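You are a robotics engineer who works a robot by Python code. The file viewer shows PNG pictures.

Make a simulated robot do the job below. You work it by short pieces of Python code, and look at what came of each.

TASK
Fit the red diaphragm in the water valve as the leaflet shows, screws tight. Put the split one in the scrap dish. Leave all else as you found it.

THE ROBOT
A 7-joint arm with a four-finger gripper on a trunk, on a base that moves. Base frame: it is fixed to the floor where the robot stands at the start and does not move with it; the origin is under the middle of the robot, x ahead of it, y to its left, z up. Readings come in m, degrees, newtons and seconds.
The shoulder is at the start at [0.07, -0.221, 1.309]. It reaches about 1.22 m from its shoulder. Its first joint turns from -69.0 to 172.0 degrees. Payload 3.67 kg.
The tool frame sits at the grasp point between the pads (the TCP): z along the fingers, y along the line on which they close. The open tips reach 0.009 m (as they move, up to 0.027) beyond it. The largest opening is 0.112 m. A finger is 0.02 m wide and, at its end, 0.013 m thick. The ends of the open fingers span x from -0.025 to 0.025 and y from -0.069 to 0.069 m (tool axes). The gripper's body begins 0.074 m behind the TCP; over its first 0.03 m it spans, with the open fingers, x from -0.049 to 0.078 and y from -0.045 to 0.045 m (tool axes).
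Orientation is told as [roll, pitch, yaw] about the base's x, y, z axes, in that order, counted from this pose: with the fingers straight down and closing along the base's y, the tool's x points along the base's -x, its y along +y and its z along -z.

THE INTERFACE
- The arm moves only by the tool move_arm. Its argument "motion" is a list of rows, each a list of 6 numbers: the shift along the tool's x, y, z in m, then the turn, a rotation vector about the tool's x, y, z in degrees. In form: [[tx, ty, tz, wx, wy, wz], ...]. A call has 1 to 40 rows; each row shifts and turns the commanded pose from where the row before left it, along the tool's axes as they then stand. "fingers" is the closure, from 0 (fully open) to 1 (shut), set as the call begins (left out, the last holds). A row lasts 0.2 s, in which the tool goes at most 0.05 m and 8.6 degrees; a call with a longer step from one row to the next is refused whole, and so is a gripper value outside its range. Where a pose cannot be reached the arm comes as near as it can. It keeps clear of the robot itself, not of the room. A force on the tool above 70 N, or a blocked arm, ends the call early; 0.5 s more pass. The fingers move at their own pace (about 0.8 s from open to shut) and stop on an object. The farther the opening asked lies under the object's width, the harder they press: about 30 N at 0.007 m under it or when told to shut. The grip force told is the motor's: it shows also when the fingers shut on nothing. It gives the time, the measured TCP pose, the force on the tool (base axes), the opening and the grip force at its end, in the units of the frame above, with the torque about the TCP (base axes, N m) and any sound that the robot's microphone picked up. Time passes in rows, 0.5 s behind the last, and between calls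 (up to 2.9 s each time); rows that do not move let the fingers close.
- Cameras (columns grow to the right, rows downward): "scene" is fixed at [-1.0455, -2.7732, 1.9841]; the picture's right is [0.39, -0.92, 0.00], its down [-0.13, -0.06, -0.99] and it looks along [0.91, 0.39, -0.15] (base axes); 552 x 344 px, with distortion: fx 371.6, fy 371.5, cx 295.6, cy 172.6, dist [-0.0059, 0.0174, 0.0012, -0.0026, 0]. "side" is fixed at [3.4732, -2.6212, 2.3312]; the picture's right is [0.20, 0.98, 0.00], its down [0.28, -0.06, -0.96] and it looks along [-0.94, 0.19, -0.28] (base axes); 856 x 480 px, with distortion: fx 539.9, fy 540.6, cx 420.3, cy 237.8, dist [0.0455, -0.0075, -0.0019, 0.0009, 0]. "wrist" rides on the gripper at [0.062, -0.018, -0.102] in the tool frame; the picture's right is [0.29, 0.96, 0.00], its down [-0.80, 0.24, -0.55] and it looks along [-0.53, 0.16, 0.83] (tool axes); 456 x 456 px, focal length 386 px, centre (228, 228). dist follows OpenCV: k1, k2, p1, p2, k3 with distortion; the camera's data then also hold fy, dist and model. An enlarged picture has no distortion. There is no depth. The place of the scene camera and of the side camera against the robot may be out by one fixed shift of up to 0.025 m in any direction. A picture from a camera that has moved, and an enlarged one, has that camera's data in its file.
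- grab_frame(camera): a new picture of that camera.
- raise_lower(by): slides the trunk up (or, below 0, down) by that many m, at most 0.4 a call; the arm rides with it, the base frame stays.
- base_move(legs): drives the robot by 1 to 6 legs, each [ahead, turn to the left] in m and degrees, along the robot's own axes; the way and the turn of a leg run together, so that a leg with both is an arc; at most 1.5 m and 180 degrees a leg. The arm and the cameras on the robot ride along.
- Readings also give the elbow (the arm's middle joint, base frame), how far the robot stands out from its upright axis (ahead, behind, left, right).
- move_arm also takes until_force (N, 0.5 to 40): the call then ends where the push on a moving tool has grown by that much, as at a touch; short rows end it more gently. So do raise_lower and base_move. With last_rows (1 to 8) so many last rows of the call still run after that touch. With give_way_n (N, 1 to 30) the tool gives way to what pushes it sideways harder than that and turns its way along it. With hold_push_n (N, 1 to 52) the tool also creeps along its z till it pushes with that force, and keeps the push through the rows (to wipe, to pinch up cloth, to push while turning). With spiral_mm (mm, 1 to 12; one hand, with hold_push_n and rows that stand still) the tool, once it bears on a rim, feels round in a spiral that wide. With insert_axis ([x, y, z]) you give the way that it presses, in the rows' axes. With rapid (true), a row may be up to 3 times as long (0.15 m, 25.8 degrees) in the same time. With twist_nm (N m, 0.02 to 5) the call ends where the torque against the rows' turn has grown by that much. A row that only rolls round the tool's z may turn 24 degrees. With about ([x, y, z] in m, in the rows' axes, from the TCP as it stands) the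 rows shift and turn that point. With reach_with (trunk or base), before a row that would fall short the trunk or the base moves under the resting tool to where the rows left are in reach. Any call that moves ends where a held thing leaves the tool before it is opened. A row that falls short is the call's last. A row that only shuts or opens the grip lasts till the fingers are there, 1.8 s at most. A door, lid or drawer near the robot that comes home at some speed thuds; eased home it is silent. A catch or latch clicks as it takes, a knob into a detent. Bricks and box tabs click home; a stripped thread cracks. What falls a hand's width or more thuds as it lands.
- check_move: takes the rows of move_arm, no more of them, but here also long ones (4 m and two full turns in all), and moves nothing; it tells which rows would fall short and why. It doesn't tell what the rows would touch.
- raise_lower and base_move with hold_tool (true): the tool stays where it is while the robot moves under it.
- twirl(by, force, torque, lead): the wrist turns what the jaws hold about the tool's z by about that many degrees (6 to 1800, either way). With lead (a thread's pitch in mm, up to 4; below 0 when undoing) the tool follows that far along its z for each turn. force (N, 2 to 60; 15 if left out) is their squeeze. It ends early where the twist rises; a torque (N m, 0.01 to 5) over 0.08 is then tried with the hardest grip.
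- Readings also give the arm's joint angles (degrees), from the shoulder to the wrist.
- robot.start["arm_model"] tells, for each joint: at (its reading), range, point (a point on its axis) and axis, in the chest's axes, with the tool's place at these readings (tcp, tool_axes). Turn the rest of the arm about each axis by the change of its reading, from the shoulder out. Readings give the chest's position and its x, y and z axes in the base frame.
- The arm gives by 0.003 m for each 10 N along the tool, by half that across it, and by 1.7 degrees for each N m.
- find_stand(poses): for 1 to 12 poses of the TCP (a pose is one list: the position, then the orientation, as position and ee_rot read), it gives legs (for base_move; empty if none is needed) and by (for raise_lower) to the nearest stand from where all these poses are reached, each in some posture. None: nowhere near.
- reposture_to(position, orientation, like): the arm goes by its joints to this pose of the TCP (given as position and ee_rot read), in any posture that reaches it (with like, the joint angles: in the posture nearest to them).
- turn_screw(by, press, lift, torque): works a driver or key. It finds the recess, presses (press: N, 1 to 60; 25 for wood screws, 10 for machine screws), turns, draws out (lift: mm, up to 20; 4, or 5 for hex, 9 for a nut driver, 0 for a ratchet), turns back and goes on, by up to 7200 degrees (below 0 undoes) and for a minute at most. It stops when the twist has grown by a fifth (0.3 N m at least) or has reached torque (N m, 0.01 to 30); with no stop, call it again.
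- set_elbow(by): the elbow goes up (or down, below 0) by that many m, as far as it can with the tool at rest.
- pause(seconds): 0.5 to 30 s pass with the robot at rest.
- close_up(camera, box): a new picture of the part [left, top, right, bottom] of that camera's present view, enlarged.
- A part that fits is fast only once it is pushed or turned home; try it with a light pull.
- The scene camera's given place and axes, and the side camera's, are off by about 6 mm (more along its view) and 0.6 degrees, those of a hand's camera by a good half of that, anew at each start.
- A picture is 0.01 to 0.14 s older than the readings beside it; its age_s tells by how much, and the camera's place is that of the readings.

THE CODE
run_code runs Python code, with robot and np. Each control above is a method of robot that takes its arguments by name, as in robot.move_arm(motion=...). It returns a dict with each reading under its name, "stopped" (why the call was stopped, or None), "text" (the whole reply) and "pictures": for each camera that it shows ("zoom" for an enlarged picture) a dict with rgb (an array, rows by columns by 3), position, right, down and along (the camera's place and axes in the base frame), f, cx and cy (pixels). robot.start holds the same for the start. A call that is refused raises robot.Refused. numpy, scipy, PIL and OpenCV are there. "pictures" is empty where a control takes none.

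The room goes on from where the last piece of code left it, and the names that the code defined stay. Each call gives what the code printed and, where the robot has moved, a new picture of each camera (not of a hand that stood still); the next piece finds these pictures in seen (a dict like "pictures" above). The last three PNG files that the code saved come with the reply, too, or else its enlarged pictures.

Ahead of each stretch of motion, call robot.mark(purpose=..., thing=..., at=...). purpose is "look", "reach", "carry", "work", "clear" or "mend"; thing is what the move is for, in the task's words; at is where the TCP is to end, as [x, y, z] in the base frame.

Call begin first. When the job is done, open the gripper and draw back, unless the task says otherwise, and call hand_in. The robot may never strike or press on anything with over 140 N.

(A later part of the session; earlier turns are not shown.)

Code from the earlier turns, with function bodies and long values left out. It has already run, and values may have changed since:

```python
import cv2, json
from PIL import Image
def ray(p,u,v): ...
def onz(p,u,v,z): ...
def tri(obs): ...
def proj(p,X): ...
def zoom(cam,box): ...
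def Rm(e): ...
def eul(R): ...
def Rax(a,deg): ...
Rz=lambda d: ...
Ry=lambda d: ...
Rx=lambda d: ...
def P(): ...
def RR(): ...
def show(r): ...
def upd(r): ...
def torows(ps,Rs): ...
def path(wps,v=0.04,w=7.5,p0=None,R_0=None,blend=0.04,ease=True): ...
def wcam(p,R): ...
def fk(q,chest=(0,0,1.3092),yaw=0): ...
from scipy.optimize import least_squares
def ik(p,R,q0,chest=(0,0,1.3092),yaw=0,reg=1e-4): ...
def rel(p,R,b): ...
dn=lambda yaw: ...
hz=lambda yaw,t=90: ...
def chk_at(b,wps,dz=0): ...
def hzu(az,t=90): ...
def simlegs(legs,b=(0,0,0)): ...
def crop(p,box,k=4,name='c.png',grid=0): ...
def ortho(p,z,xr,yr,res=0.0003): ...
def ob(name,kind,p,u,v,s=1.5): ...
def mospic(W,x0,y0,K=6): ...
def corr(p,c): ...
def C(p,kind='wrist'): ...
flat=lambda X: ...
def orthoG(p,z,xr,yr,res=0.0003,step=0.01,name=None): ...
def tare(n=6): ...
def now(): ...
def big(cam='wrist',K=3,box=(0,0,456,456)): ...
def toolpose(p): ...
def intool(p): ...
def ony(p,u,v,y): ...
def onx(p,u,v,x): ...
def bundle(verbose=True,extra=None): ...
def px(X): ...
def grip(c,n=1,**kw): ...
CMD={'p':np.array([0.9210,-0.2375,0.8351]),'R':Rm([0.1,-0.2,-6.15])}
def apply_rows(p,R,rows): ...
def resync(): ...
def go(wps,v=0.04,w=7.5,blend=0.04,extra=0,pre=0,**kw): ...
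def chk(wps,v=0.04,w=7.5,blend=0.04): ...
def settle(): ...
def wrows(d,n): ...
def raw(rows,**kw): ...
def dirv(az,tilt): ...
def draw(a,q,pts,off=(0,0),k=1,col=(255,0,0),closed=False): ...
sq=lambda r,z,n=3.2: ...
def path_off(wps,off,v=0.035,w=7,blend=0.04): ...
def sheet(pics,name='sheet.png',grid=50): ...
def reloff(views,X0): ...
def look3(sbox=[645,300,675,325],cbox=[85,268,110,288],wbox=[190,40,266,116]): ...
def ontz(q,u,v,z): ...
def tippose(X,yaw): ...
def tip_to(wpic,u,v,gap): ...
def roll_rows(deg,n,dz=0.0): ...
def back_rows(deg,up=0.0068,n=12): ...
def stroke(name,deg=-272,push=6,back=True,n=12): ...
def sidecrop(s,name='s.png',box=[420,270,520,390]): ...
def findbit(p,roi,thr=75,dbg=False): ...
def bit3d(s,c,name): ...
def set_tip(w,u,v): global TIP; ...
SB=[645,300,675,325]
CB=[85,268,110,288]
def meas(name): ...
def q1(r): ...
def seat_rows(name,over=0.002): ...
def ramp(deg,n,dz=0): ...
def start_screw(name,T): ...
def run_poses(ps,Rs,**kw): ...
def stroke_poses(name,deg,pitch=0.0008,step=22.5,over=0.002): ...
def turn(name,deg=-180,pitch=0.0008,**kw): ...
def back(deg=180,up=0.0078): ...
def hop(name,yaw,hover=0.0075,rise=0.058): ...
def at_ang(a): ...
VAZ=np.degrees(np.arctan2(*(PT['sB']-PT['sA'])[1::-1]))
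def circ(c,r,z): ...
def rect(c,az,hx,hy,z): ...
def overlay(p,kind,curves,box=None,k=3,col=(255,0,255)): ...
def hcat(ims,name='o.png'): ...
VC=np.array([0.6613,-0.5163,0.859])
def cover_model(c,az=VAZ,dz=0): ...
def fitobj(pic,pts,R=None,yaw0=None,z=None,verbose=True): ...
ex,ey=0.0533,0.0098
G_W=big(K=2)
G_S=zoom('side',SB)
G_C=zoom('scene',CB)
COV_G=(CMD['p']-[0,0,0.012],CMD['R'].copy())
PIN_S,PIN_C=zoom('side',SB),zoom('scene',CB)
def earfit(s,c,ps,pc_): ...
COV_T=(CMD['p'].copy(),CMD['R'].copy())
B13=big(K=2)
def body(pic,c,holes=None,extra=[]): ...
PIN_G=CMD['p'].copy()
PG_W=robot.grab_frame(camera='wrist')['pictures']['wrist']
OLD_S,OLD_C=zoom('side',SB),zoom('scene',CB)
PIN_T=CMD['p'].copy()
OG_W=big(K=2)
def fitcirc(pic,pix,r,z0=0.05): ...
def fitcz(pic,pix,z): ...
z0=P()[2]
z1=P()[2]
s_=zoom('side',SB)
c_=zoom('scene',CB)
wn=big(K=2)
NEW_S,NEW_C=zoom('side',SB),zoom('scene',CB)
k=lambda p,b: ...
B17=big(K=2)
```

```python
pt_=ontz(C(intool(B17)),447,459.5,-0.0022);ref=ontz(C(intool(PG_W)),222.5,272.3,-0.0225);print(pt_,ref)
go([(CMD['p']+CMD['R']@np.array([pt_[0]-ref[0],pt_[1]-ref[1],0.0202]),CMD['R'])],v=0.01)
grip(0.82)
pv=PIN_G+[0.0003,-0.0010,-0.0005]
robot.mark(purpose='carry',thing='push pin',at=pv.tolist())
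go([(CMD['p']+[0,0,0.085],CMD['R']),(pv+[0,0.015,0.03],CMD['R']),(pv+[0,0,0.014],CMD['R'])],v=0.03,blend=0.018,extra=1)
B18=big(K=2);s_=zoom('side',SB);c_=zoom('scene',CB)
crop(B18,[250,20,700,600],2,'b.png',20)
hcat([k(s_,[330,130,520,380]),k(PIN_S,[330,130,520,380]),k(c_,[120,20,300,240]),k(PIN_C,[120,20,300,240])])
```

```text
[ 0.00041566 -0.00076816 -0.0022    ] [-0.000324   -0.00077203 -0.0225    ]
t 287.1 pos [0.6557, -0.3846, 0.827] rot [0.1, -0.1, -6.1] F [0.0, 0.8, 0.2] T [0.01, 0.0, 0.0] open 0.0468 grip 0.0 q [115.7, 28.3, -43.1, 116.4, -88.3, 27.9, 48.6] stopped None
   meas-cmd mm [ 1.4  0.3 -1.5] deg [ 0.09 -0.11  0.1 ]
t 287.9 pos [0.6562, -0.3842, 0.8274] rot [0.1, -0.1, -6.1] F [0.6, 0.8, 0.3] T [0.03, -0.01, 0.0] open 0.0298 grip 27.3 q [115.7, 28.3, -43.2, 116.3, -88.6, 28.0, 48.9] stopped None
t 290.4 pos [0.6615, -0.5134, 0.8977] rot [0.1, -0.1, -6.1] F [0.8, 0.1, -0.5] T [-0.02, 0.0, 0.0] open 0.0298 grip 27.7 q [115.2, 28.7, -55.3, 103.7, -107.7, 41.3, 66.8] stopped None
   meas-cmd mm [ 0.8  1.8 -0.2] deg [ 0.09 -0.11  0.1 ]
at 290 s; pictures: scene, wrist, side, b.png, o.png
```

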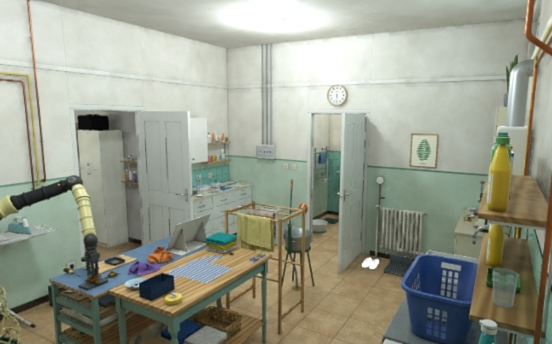

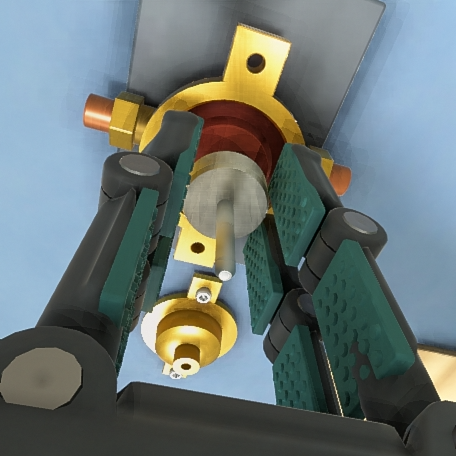

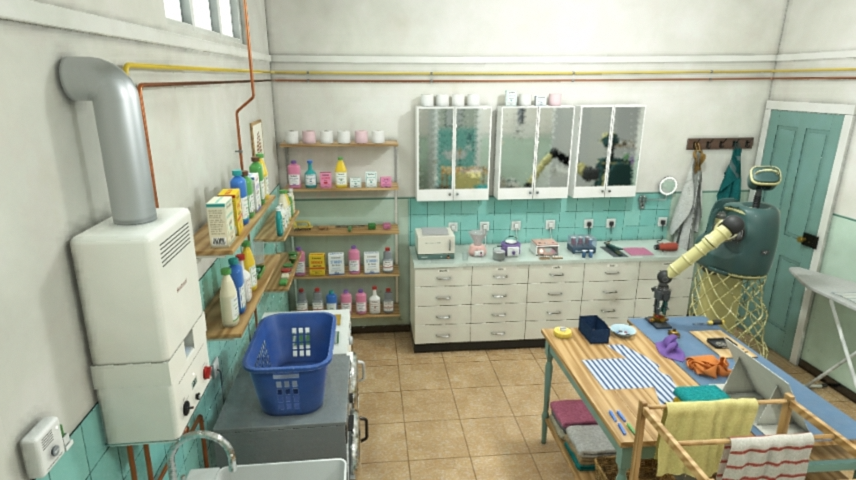

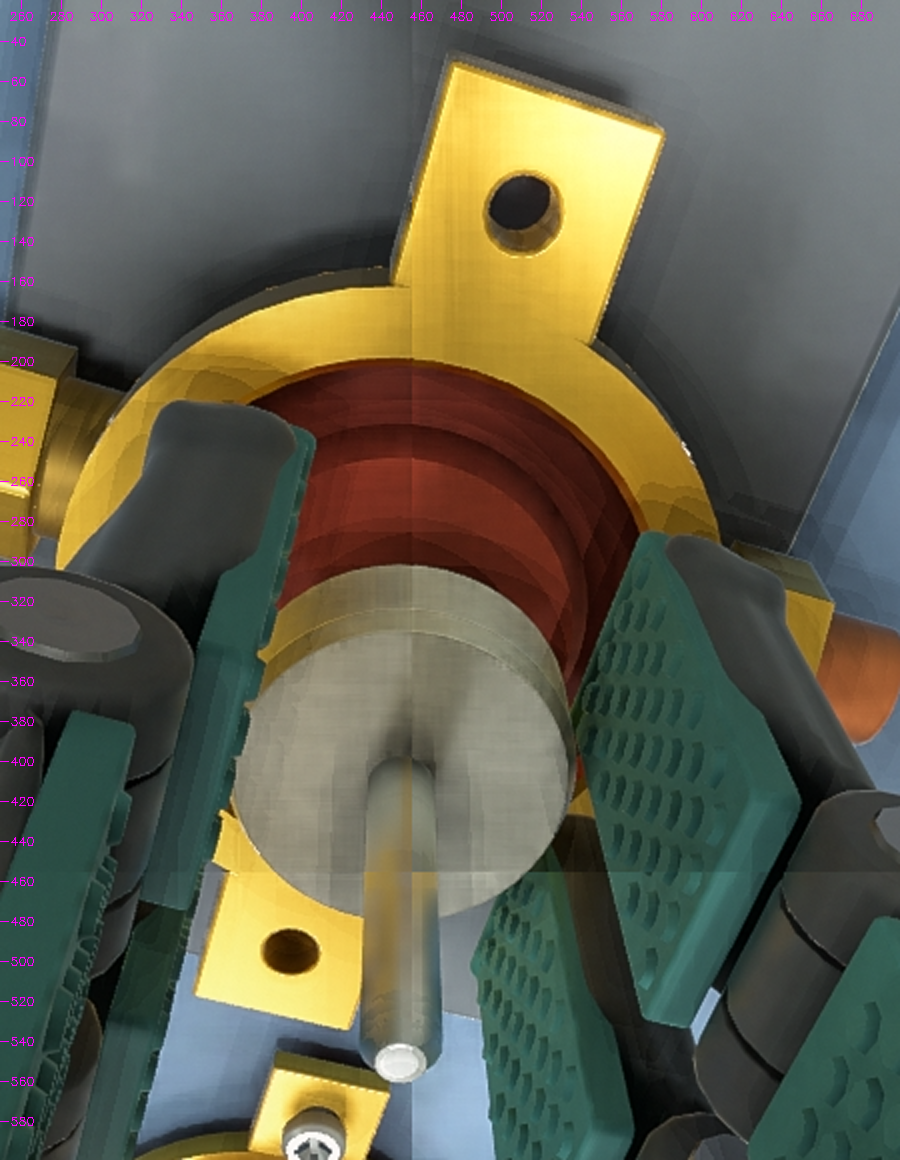

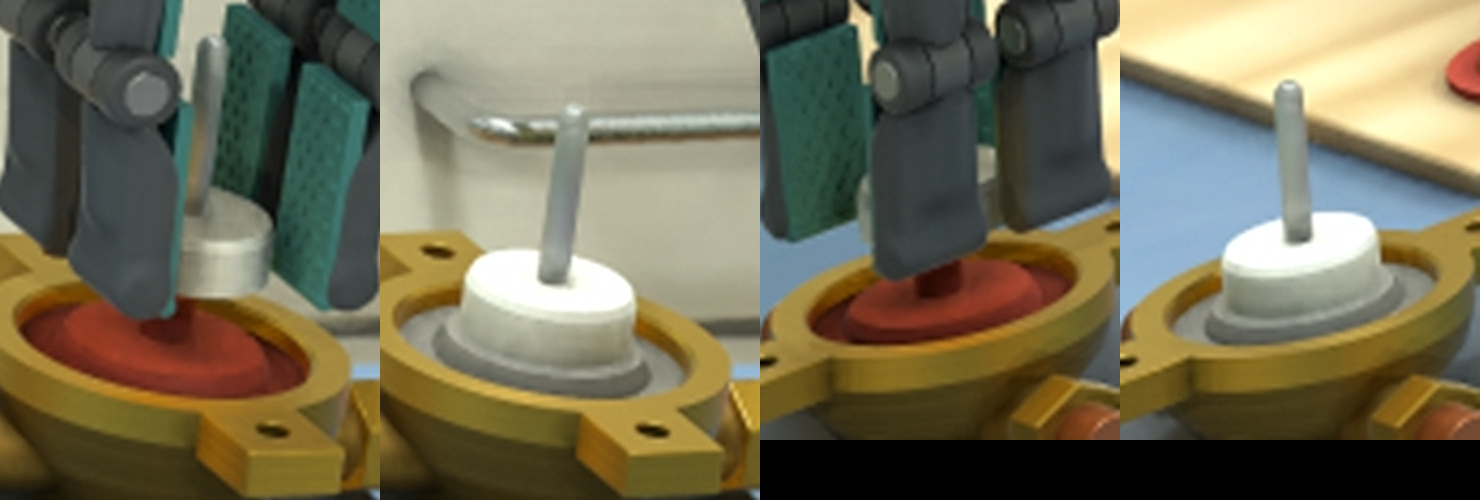

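```python
r13,_=body(B13,[(488.5,54.5),(591,89.5),(361,506),(436,523)],[(523,128),(407.5,484)])
r18,_=body(B18,[(474.5,48),(582,85),(347,517),(424,534)],[(511,126),(394.5,495)])
t13=CMD['R'].T@r13;t18=CMD['R'].T@r18
f13,e=fitcz(B13,[(458,287),(384,356),(532,355),(441,418),(477,417),(405,308),(511,308)],t13[2]-0.0118);print(t13,f13,e)
f18,e=fitcz(B18,[(453,336),(367,412),(533,405),(430,477),(470,477),(392,360),(512,360)],0.0155);print(t18,f18,e)
print('pin top',ontz(C(intool(B13)),459,462,t13[2]-0.0505),ontz(C(intool(B18)),450,551,-0.0232))
off=(t18[:2]-f18[:2])-(t13[:2]-f13[:2]);print('move by (tool)',off)
d_,e=reloff([(C(s_,'side'),np.array((330+211/2,130+38/2)),np.array((330+(574-380)/2,130+106/2)))],VC+[0,0,0.046]);
qs=C(s_,'side');print('side px if straight above',proj(qs,VC+[0,0,0.046+0.0142])-proj(qs,VC+[0,0,0.046]),'seen',(211-194)/2,(38-106)/2, 'if offset',proj(qs,VC+[0,0,0.046+0.0142]-CMD['R']@np.r_[off,0])-proj(qs,VC+[0,0,0.046]))
```

```text
rel [ 0.0004  0.0016 -0.0504] az -6.11 res [ 1.1  0.  -0.3 -1.3 -0.2  0.4 -0.7  0.2 -0.8  1.3  0.9 -0.6  0. ]
rel [-0.0008 -0.0014 -0.0438] az -6.13 res [ 1.   0.4 -0.3 -1.2 -0.6  0.4 -0.4  0.7 -0.7  0.9  0.9 -1.1  0. ]
[-0.00019799  0.00165017  0.05040729] [-0.0008  0.0018  0.0152] [-0.    0.11  0.16 -0.01 -0.1  -0.06 -0.09]
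[ 0.00062129 -0.00147077  0.04377886] [-0.0009  0.0002  0.015 ] [ 0.12  0.23 -0.   -0.01 -0.07 -0.31  0.04]
pin top [-8.70043612e-04  1.65946025e-03 -9.27141101e-05] [-6.76847187e-04  6.08857953e-05 -2.32000000e-02]
move by (tool) [ 0.00091928 -0.00152093]
side px if straight above [  4.48070083 -32.33575132] seen 8.5 -34.0 if offset [  9.241546   -31.53986357]
at 290 s; pictures: none, as the robot has not moved
```

```python
z1=P()[2]
r=raw([[0.0012,-0.0015,0.001,0,0,0]]+[[0,0,0.002,0,0,0]]*10,until_force=5)
print('went down',z1-P()[2])
s_=zoom('side',SB);c_=zoom('scene',CB);wn=robot.grab_frame(camera='wrist')['pictures']['wrist']
hcat([k(s_,[330,130,520,380]),k(PIN_S,[330,130,520,380]),k(wn,[120,20,340,300]),k(PG_W,[120,20,340,300])])
```

```text
t 292.9 pos [0.659, -0.5158, 0.8829] rot [0.1, -0.1, -6.1] F [0.9, -0.3, -0.2] T [0.01, -0.05, -0.01] open 0.0298 grip 27.3 q [114.1, 29.6, -54.1, 103.1, -106.7, 40.6, 66.0] stopped stopped in row 10: the force on the tool changed by as much as was asked; the commanded pose now lies on the row's line, as far along as the tool got
t: 292.9
position: [0.659, -0.5158, 0.8829]
ee_rot: [0.1, -0.1, -6.1]
ft_force: [0.9, -0.3, -0.2]
torque: [0.01, -0.05, -0.01]
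opening: 0.0298
gripper_force: 27.3
joint angles: [114.1, 29.6, -54.1, 103.1, -106.7, 40.6, 66.0]
elbow: [0.7873, -0.2183, 1.4603]
joints allow a turn about the tool's z of: [110.0, -280.0]
trunk travel left (down, up): [-0.752, 0.088]
robot x, y, heading: [0.3344, 0.2992, -1.9]
stands out: [0.573, 0.28, 0.3, 0.873]
chest position: [0.3302, 0.2997, 1.304]
chest axes: [[0.9993, -0.0384, -0.0003], [0.0384, 0.9993, 0.0008], [0.0003, -0.0009, 1.0]]
stopped in row 10: the force on the tool changed by as much as was asked; the commanded pose now lies on the row's line, as far along as the tool got
went down 0.014800000000000035
at 293 s; pictures: scene, wrist, side, o.png
```

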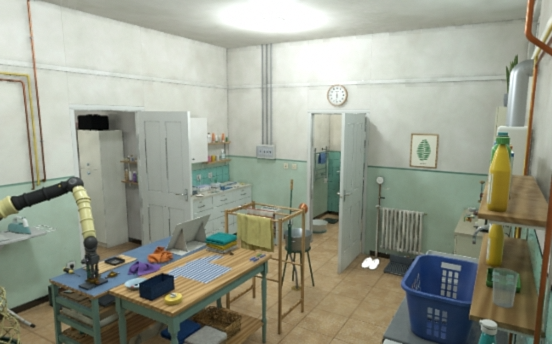

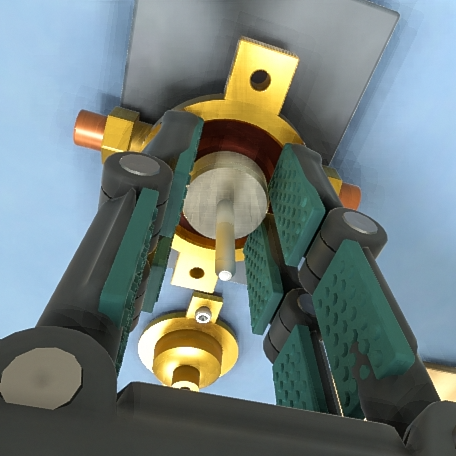

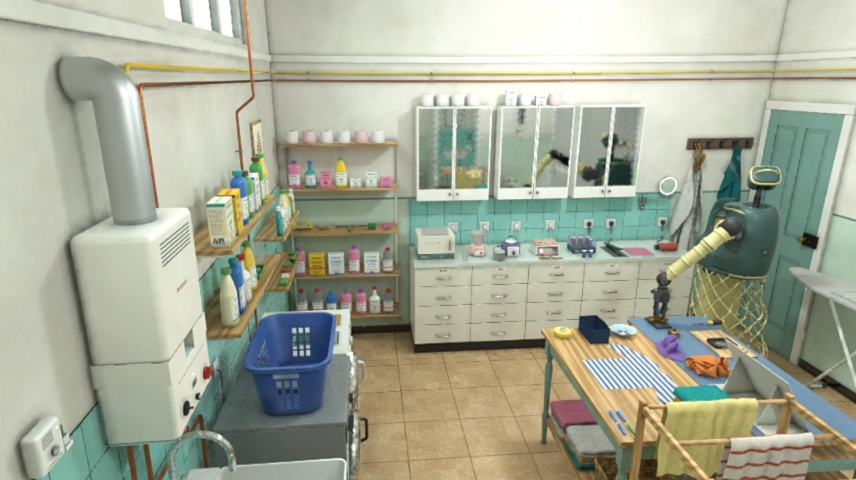

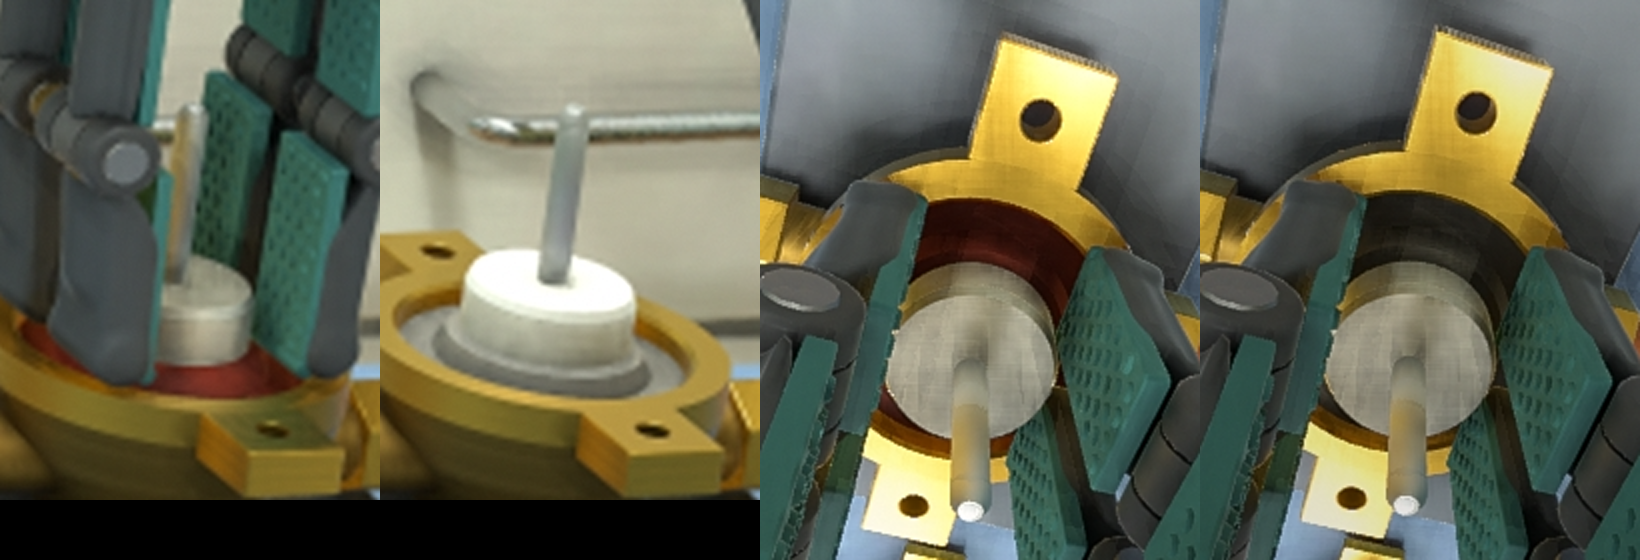

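```python
CMD['R']=COV_G[1].copy();CMD['p']=np.array([0.6593,-0.5158,0.8829])
robot.mark(purpose='clear',thing='push pin',at=(CMD['p']+[0,0,0.03]).tolist())
grip(0.46)
robot.mark(purpose='reach',thing='valve cover',at=COV_T[0].tolist())
go([(CMD['p']+[0.004,-0.0004,0.032],CMD['R']),(COV_T[0]+[-0.035,0,0.065],CMD['R']),(COV_T[0]+[0,0,0.027],CMD['R'])],v=0.032,blend=0.02,extra=1)
PIN2_S,PIN2_C=zoom('side',SB),zoom('scene',CB)
B19=big(K=2);crop(B19,[280,0,660,540],2,'b.png',20)
hcat([k(PIN2_S,[330,160,520,380]),k(PIN_S,[330,160,520,380]),k(PIN2_C,[120,40,300,240]),k(PIN_C,[120,40,300,240])])
```

```text
t 293.8 pos [0.6589, -0.5163, 0.8824] rot [0.2, 0.0, -6.1] F [-0.2, 0.1, 1.0] T [-0.01, 0.01, 0.03] open 0.0603 grip 0.1 q [114.0, 29.6, -54.1, 103.0, -106.7, 40.7, 66.0] stopped None
t 296.0 pos [0.8162, -0.5143, 0.865] rot [-0.1, 0.0, -6.1] F [0.8, -0.3, -0.3] T [-0.01, -0.02, -0.03] open 0.0603 grip 0.0 q [105.3, 21.3, -50.5, 90.0, -109.8, 46.4, 85.8] stopped None
   meas-cmd mm [ 2.5 -1.1  0.4] deg [-0.1   0.01  0.1 ]
at 296 s; pictures: scene, wrist, side, b.png, o.png
```

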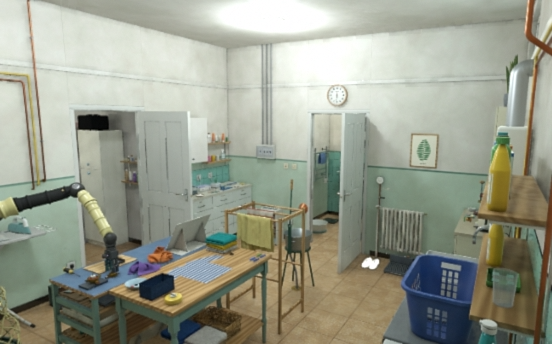

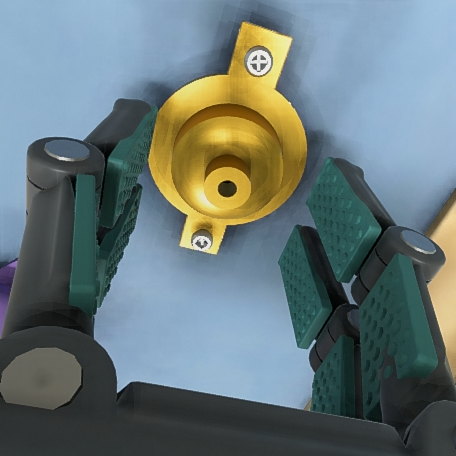

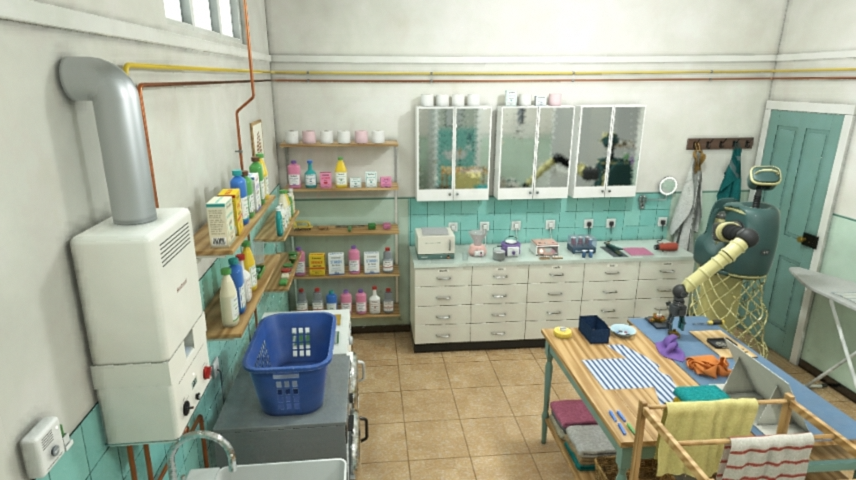

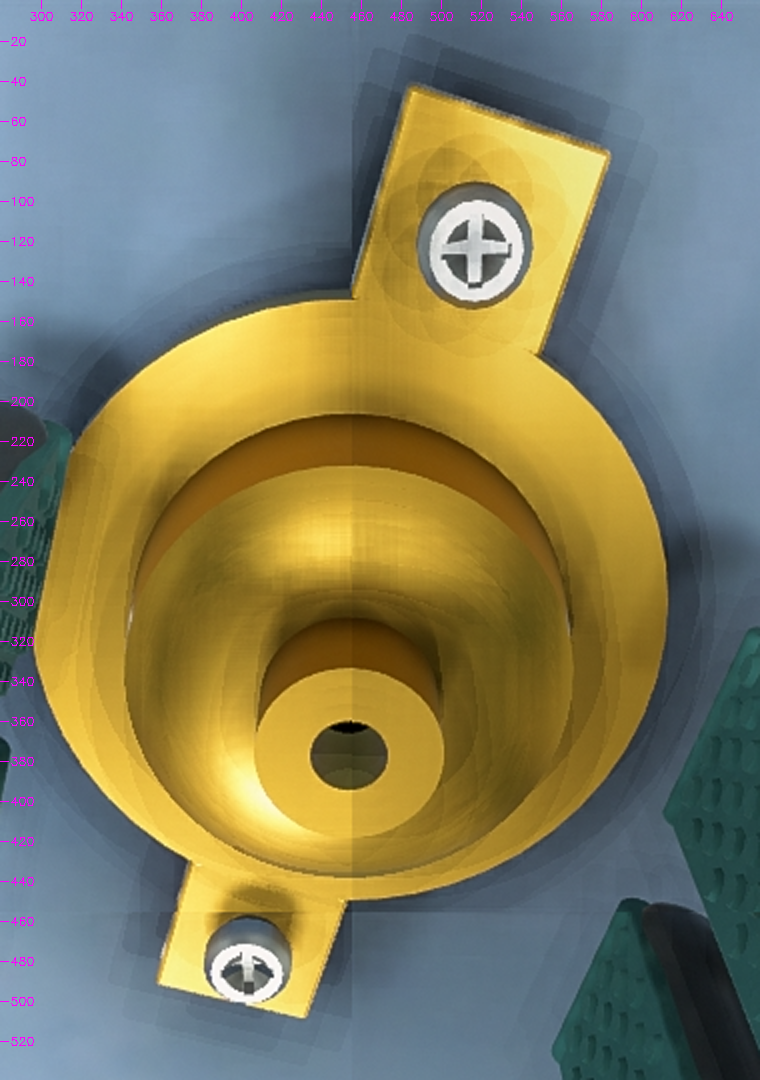

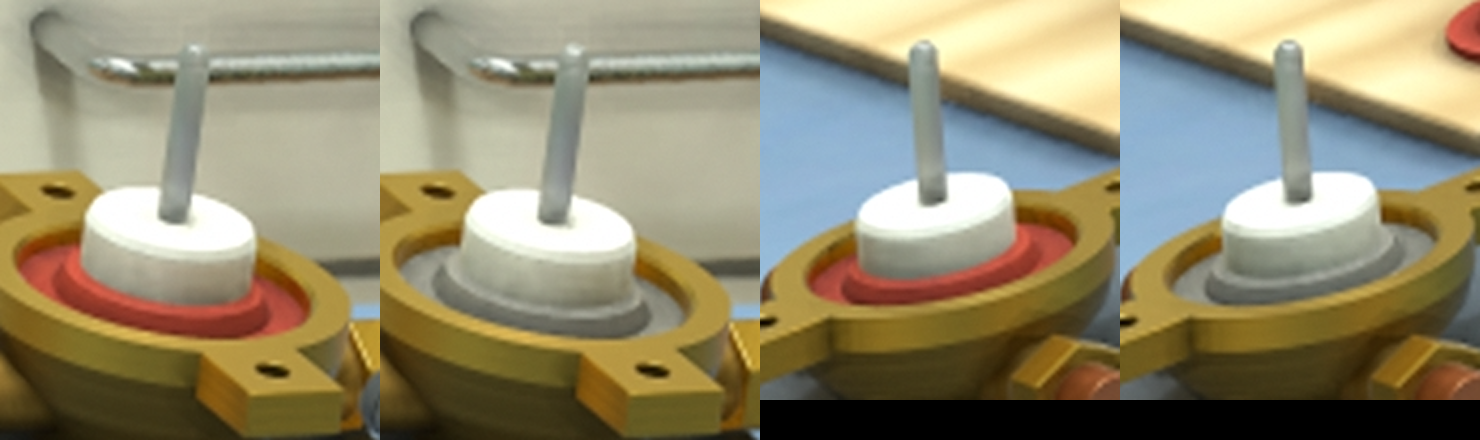

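```python
def cover(pic,c,hole=None):
    pts=[((-ex,-ey,0),c[0]),((-ex,ey,0),c[1]),((ex,-ey,0),c[2]),((ex,ey,0),c[3]),((0,0,0.030),hole)]
    return fitobj(pic,[(a,b) for a,b in pts if b is not None])
rc,azc=cover(B19,[(484,41),(585,76),(358,491),(432,509)],(454,376.5))
rg,azg=cover(G_W,[(484,73),(601,111),(345,564),(430,583)],(449,463))
go([(CMD['p']+rc-rg,CMD['R']@Rz(-(azc-azg)))],v=0.012)
grip(1.0)
p0=CMD['p'].copy();pv=COV_G[0]+[-0.0005,-0.0005,0]
robot.mark(purpose='carry',thing='valve cover',at=pv.tolist())
go([(p0+[-0.004,0,0.125],CMD['R']),(pv+[0.004,0,0.078],CMD['R']),(pv+[0,0,0.04],CMD['R'])],v=0.024,blend=0.012,extra=1)
B20=big(K=2);s_=zoom('side',SB);c_=zoom('scene',[85,264,110,284])
crop(B20,[250,0,700,620],2,'b.png',20);sheet([s_,c_])
```

```text
rel [-0.0012  0.0005 -0.0547] az -6.26 res [ 0.9  0.3 -0.8 -1.1  0.1 -0.4 -0.4 -1.3  0.2  2.  -0. ]
rel [ 0.0009  0.0001 -0.0288] az -5.91 res [ 0.2 -0.  -0.9 -0.5  0.8  0.6 -2.1 -1.1  1.6  0.9  0. ]
t 297.3 pos [0.8147, -0.512, 0.8389] rot [0.0, 0.0, -6.7] F [0.2, 0.8, -1.1] T [0.01, 0.01, 0.01] open 0.0603 grip 0.0 q [103.8, 22.3, -48.7, 89.1, -109.1, 45.1, 86.0] stopped None
   meas-cmd mm [3.1 0.9 0.2] deg [ 0.    0.   -0.15]
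t 298.8 pos [0.8149, -0.5123, 0.8391] rot [0.1, 0.1, -6.7] F [0.7, -1.4, -0.6] T [-0.06, -0.05, 0.01] open 0.0448 grip 29.5 q [103.8, 22.3, -48.8, 89.0, -109.2, 45.2, 86.0] stopped None
t 302.1 pos [0.6609, -0.5149, 0.9278] rot [0.1, 0.1, -6.7] F [0.4, 0.5, -2.3] T [0.01, 0.02, 0.0] open 0.0448 grip 30.2 q [116.8, 27.3, -57.6, 104.6, -109.3, 42.9, 68.4] stopped None
   meas-cmd mm [ 1.3  1.4 -0.4] deg [ 0.11  0.09 -0.15]
at 302 s; pictures: scene, wrist, side, b.png, sheet.png
```

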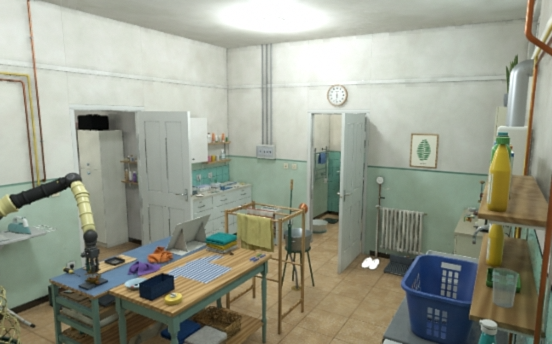

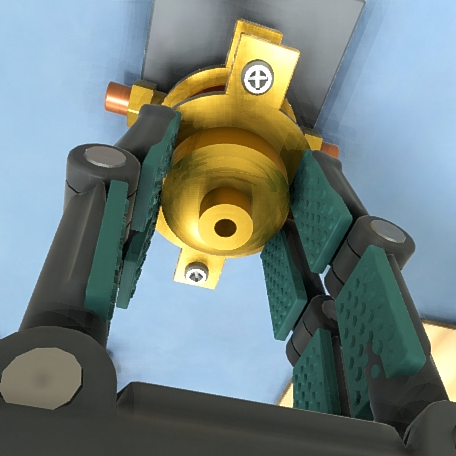

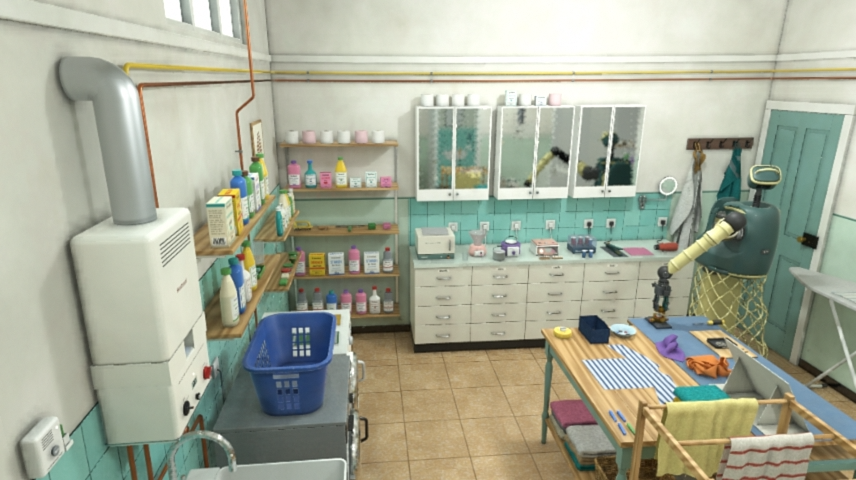

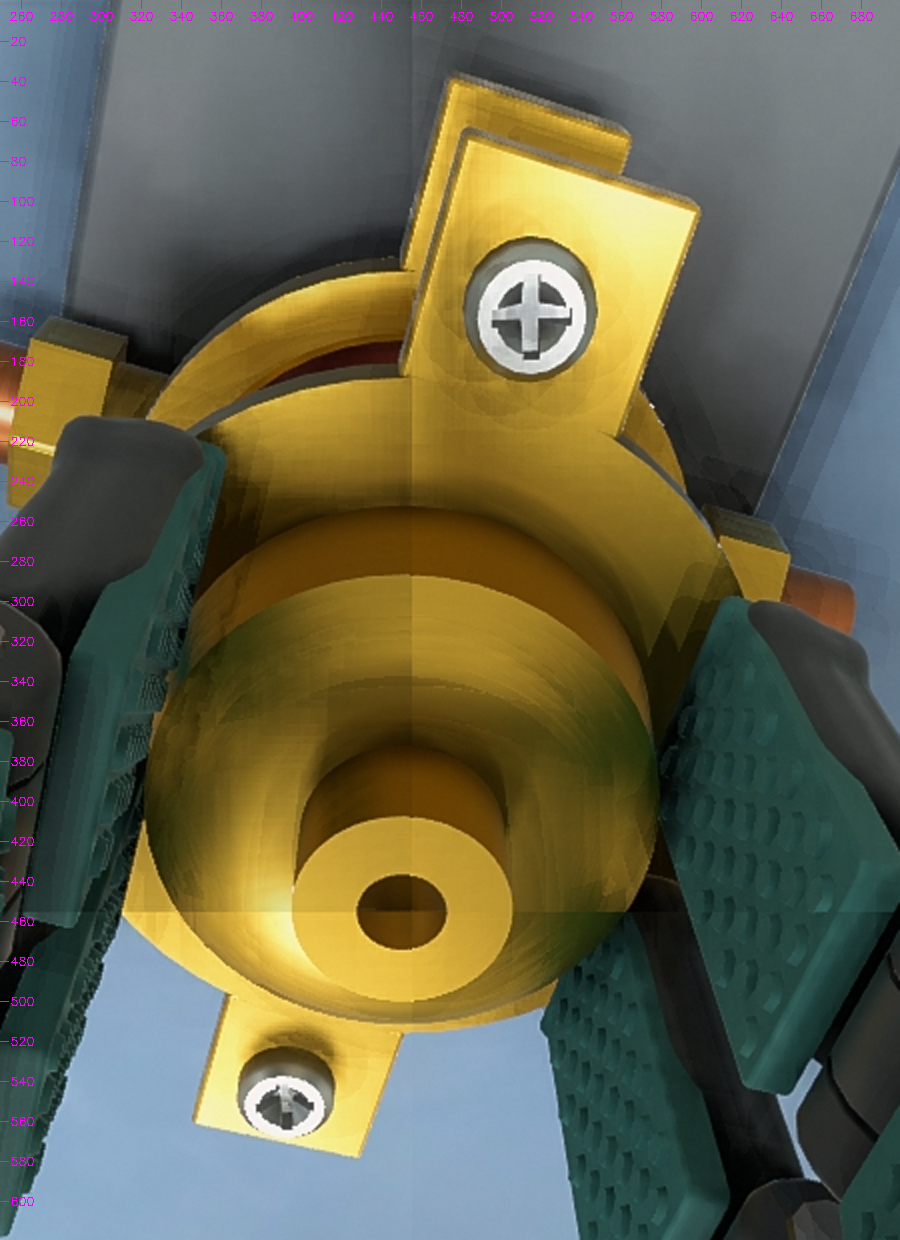

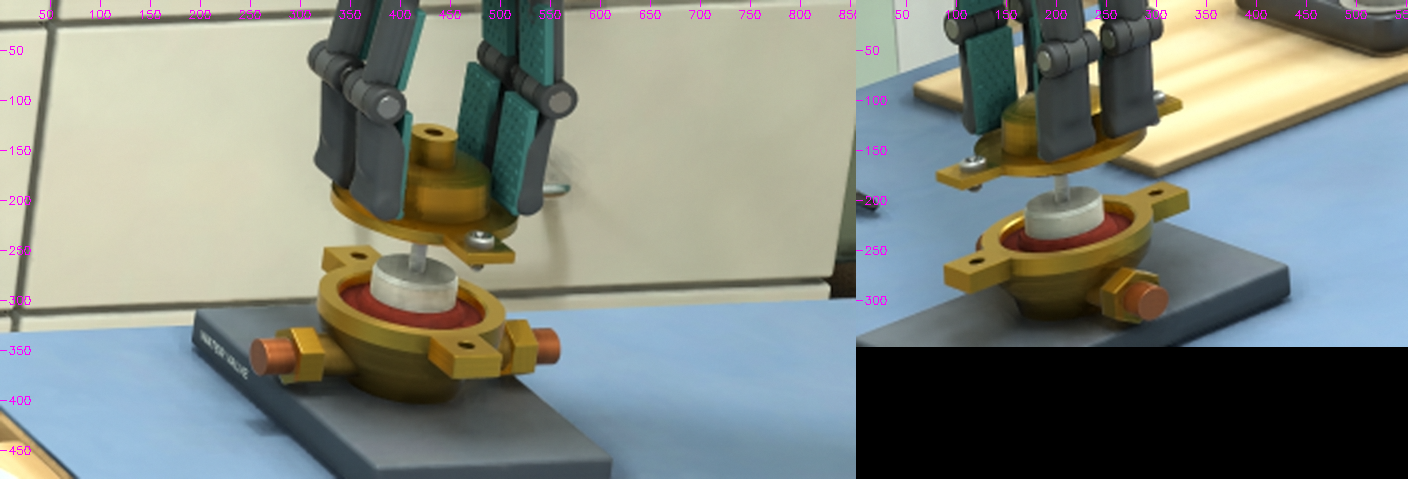

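```python
crop(s_,[410,110,530,390],5,'s.png',10);crop(c_,[70,80,345,300],5,'c.png',10)
rc2,azc2=cover(B20,[(482,65),(599.5,102),(345.5,561),(429,578.5)],(450.5,455.5))
rb,azb=fitobj(B20,[((-ex,-ey,0),(473.5,38)),((-ex,ey,0),(565.5,68)),((-0.0336,-ey,0),(451,135))],z=rc2[2]-0.0445)
```

```text
rel [-0.0002 -0.0001 -0.0291] az -6.02 res [ 0.5 -0.4 -0.5 -0.1  0.7 -0.6 -0.4 -0.9 -0.3  1.6  0. ]
rel [ 0.0002  0.0002 -0.0737] az -5.83 res [ 1.8  0.  -0.4 -1.1 -1.5  1.2 -0.2  0. ]
at 302 s; pictures: s.png, c.png
```

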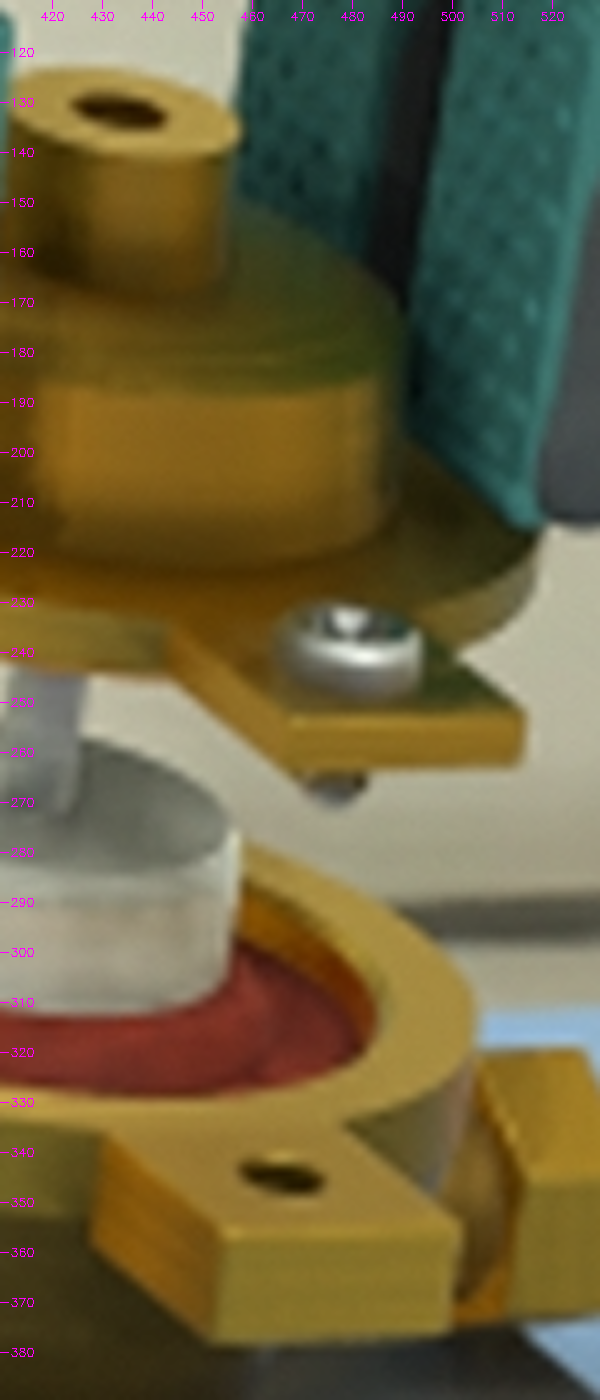

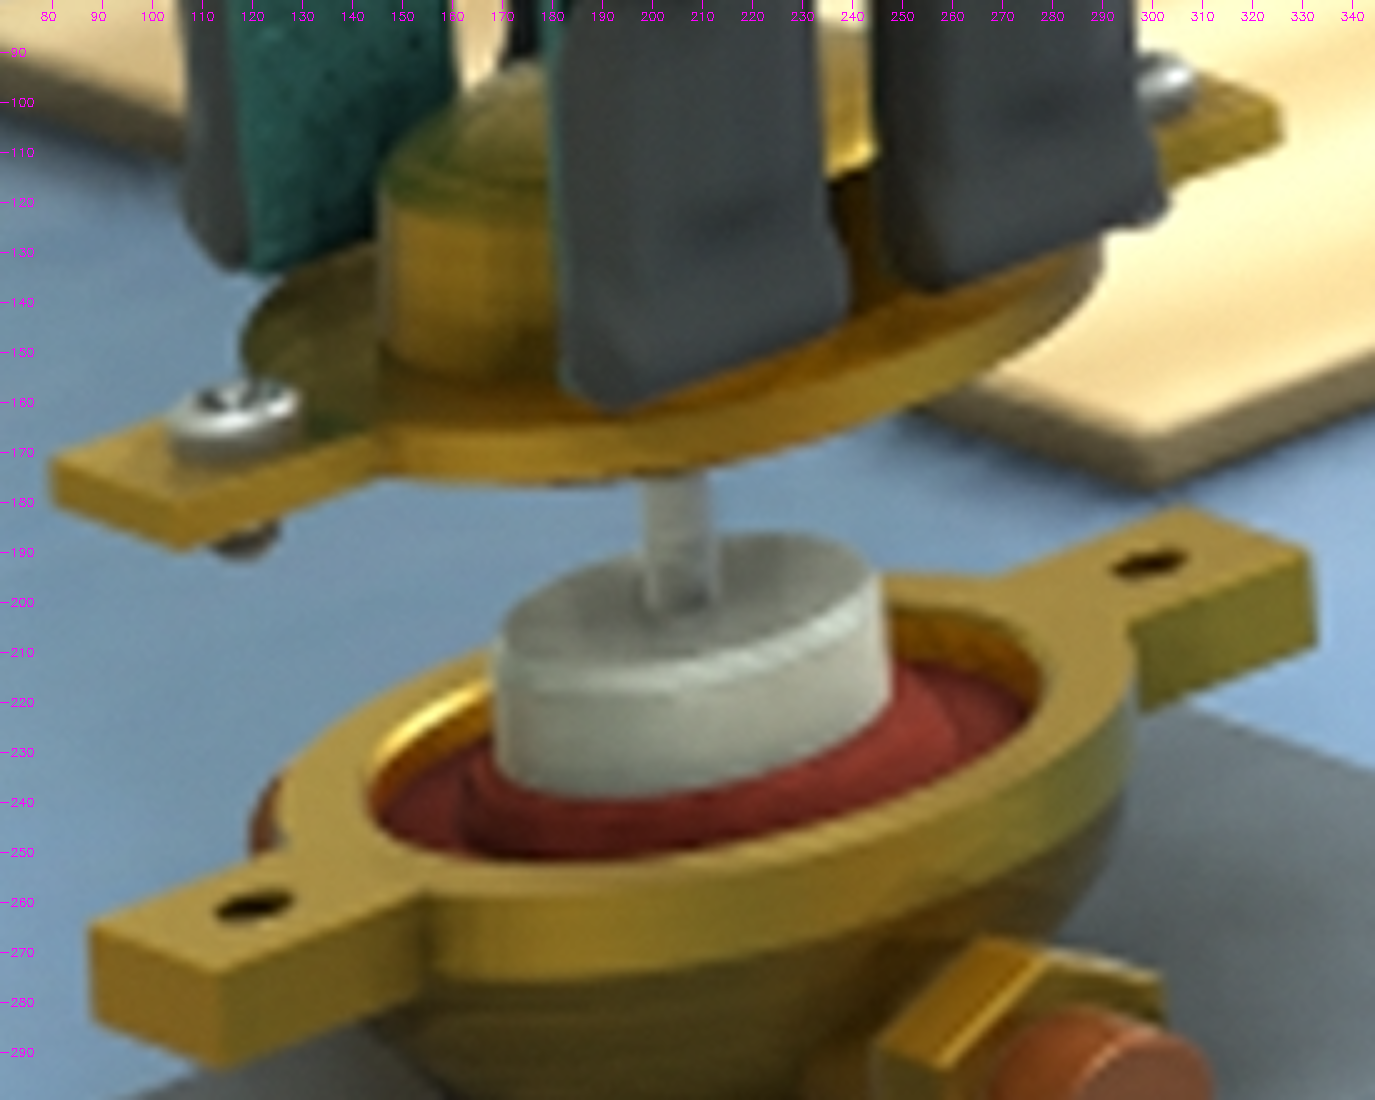

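```python
VB=np.array([VC[0],VC[1],0.8545]);qs=C(s_,'side');qc=C(c_,'scene')
pairs=[(qs,(ex,ey),(514,262.5),(501.5,354)),(qs,(ex,-ey),(467,263.5),(454,356)),(qc,(-ex,ey),(80,180),(87.5,265)),(qc,(-ex,-ey),(105,189.5),(112.5,274)),(qc,(ex,-ey),(326,107.5),(331.5,190))]
def f(x): return np.concatenate([proj(q,VB+x[:3]+Rz(VAZ+x[3]*1e3)@[*a,0])-proj(q,VB+Rz(VAZ)@[*a,0])-(np.array(u)-v) for q,a,u,v in pairs])
s=least_squares(f,[0,0,0.04,0],x_scale=1e-3);print('cover-body mm',(s.x[:3]*1e3).round(2),'deg',s.x[3]*1e3,s.fun.round(1))
OFF=s.x
print('pin vs ref',reloff([(C(PIN_S,'side'),(427.5,183),np.array((427,183))),(C(PIN_C,'scene'),(202.5,62),np.array((205,62)))],VC+[0,0,0.046]))
```

```text
cover-body mm [ 0.43  0.39 40.49] deg -0.7595598434182708 [ 0.7 -0.7 -0.3 -0.   0.3  0.2 -0.2 -0.4  0.3  1. ]
pin vs ref (array([-5.97751241e-04,  7.62957691e-04, -9.79648884e-05]), array([ 0.12, -0.23,  0.11,  0.22]))
at 302 s; pictures: none, as the robot has not moved
```

```python
t=CMD['R'].T@np.array([-0.0006,-0.0001,0]);z1=P()[2]
r=raw([[float(t[0]),float(t[1]),0.004,0,0,-0.55]]+[[0,0,0.003,0,0,0]]*14,until_force=5)
print('went down',z1-P()[2])
s_=zoom('side',SB);c_=zoom('scene',CB);wn=big(K=2)
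hcat([k(s_,[300,160,540,390]),k(G_S,[300,160,540,390]),k(c_,[80,60,340,250]),k(G_C,[80,60,340,250])]);hcat([wn['rgb'][20:620,300:640],G_W['rgb'][20:620,300:640]],'w.png')
```

```text
t 305.6 pos [0.6601, -0.5163, 0.8881] rot [0.2, 0.1, -6.2] F [0.9, 0.6, 1.9] T [0.1, -0.09, 0.02] open 0.0448 grip 30.8 q [114.4, 29.7, -54.0, 102.9, -107.5, 40.3, 66.8] stopped stopped in row 15: the force on the tool changed by as much as was asked; the commanded pose now lies on the row's line, as far along as the tool got
t: 305.6
position: [0.6601, -0.5163, 0.8881]
ee_rot: [0.2, 0.1, -6.2]
ft_force: [0.9, 0.6, 1.9]
torque: [0.1, -0.09, 0.02]
opening: 0.0448
gripper_force: 30.8
joint angles: [114.4, 29.7, -54.0, 102.9, -107.5, 40.3, 66.8]
elbow: [0.7868, -0.2211, 1.4694]
joints allow a turn about the tool's z of: [110.0, -280.0]
trunk travel left (down, up): [-0.757, 0.083]
robot x, y, heading: [0.3344, 0.2992, -1.9]
stands out: [0.571, 0.28, 0.3, 0.874]
chest position: [0.3294, 0.3012, 1.3086]
chest axes: [[0.9993, -0.0384, -0.0002], [0.0384, 0.9993, 0.0007], [0.0002, -0.0007, 1.0]]
stopped in row 15: the force on the tool changed by as much as was asked; the commanded pose now lies on the row's line, as far along as the tool got
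went down 0.03969999999999996
at 306 s; pictures: scene, wrist, side, o.png, w.png
```

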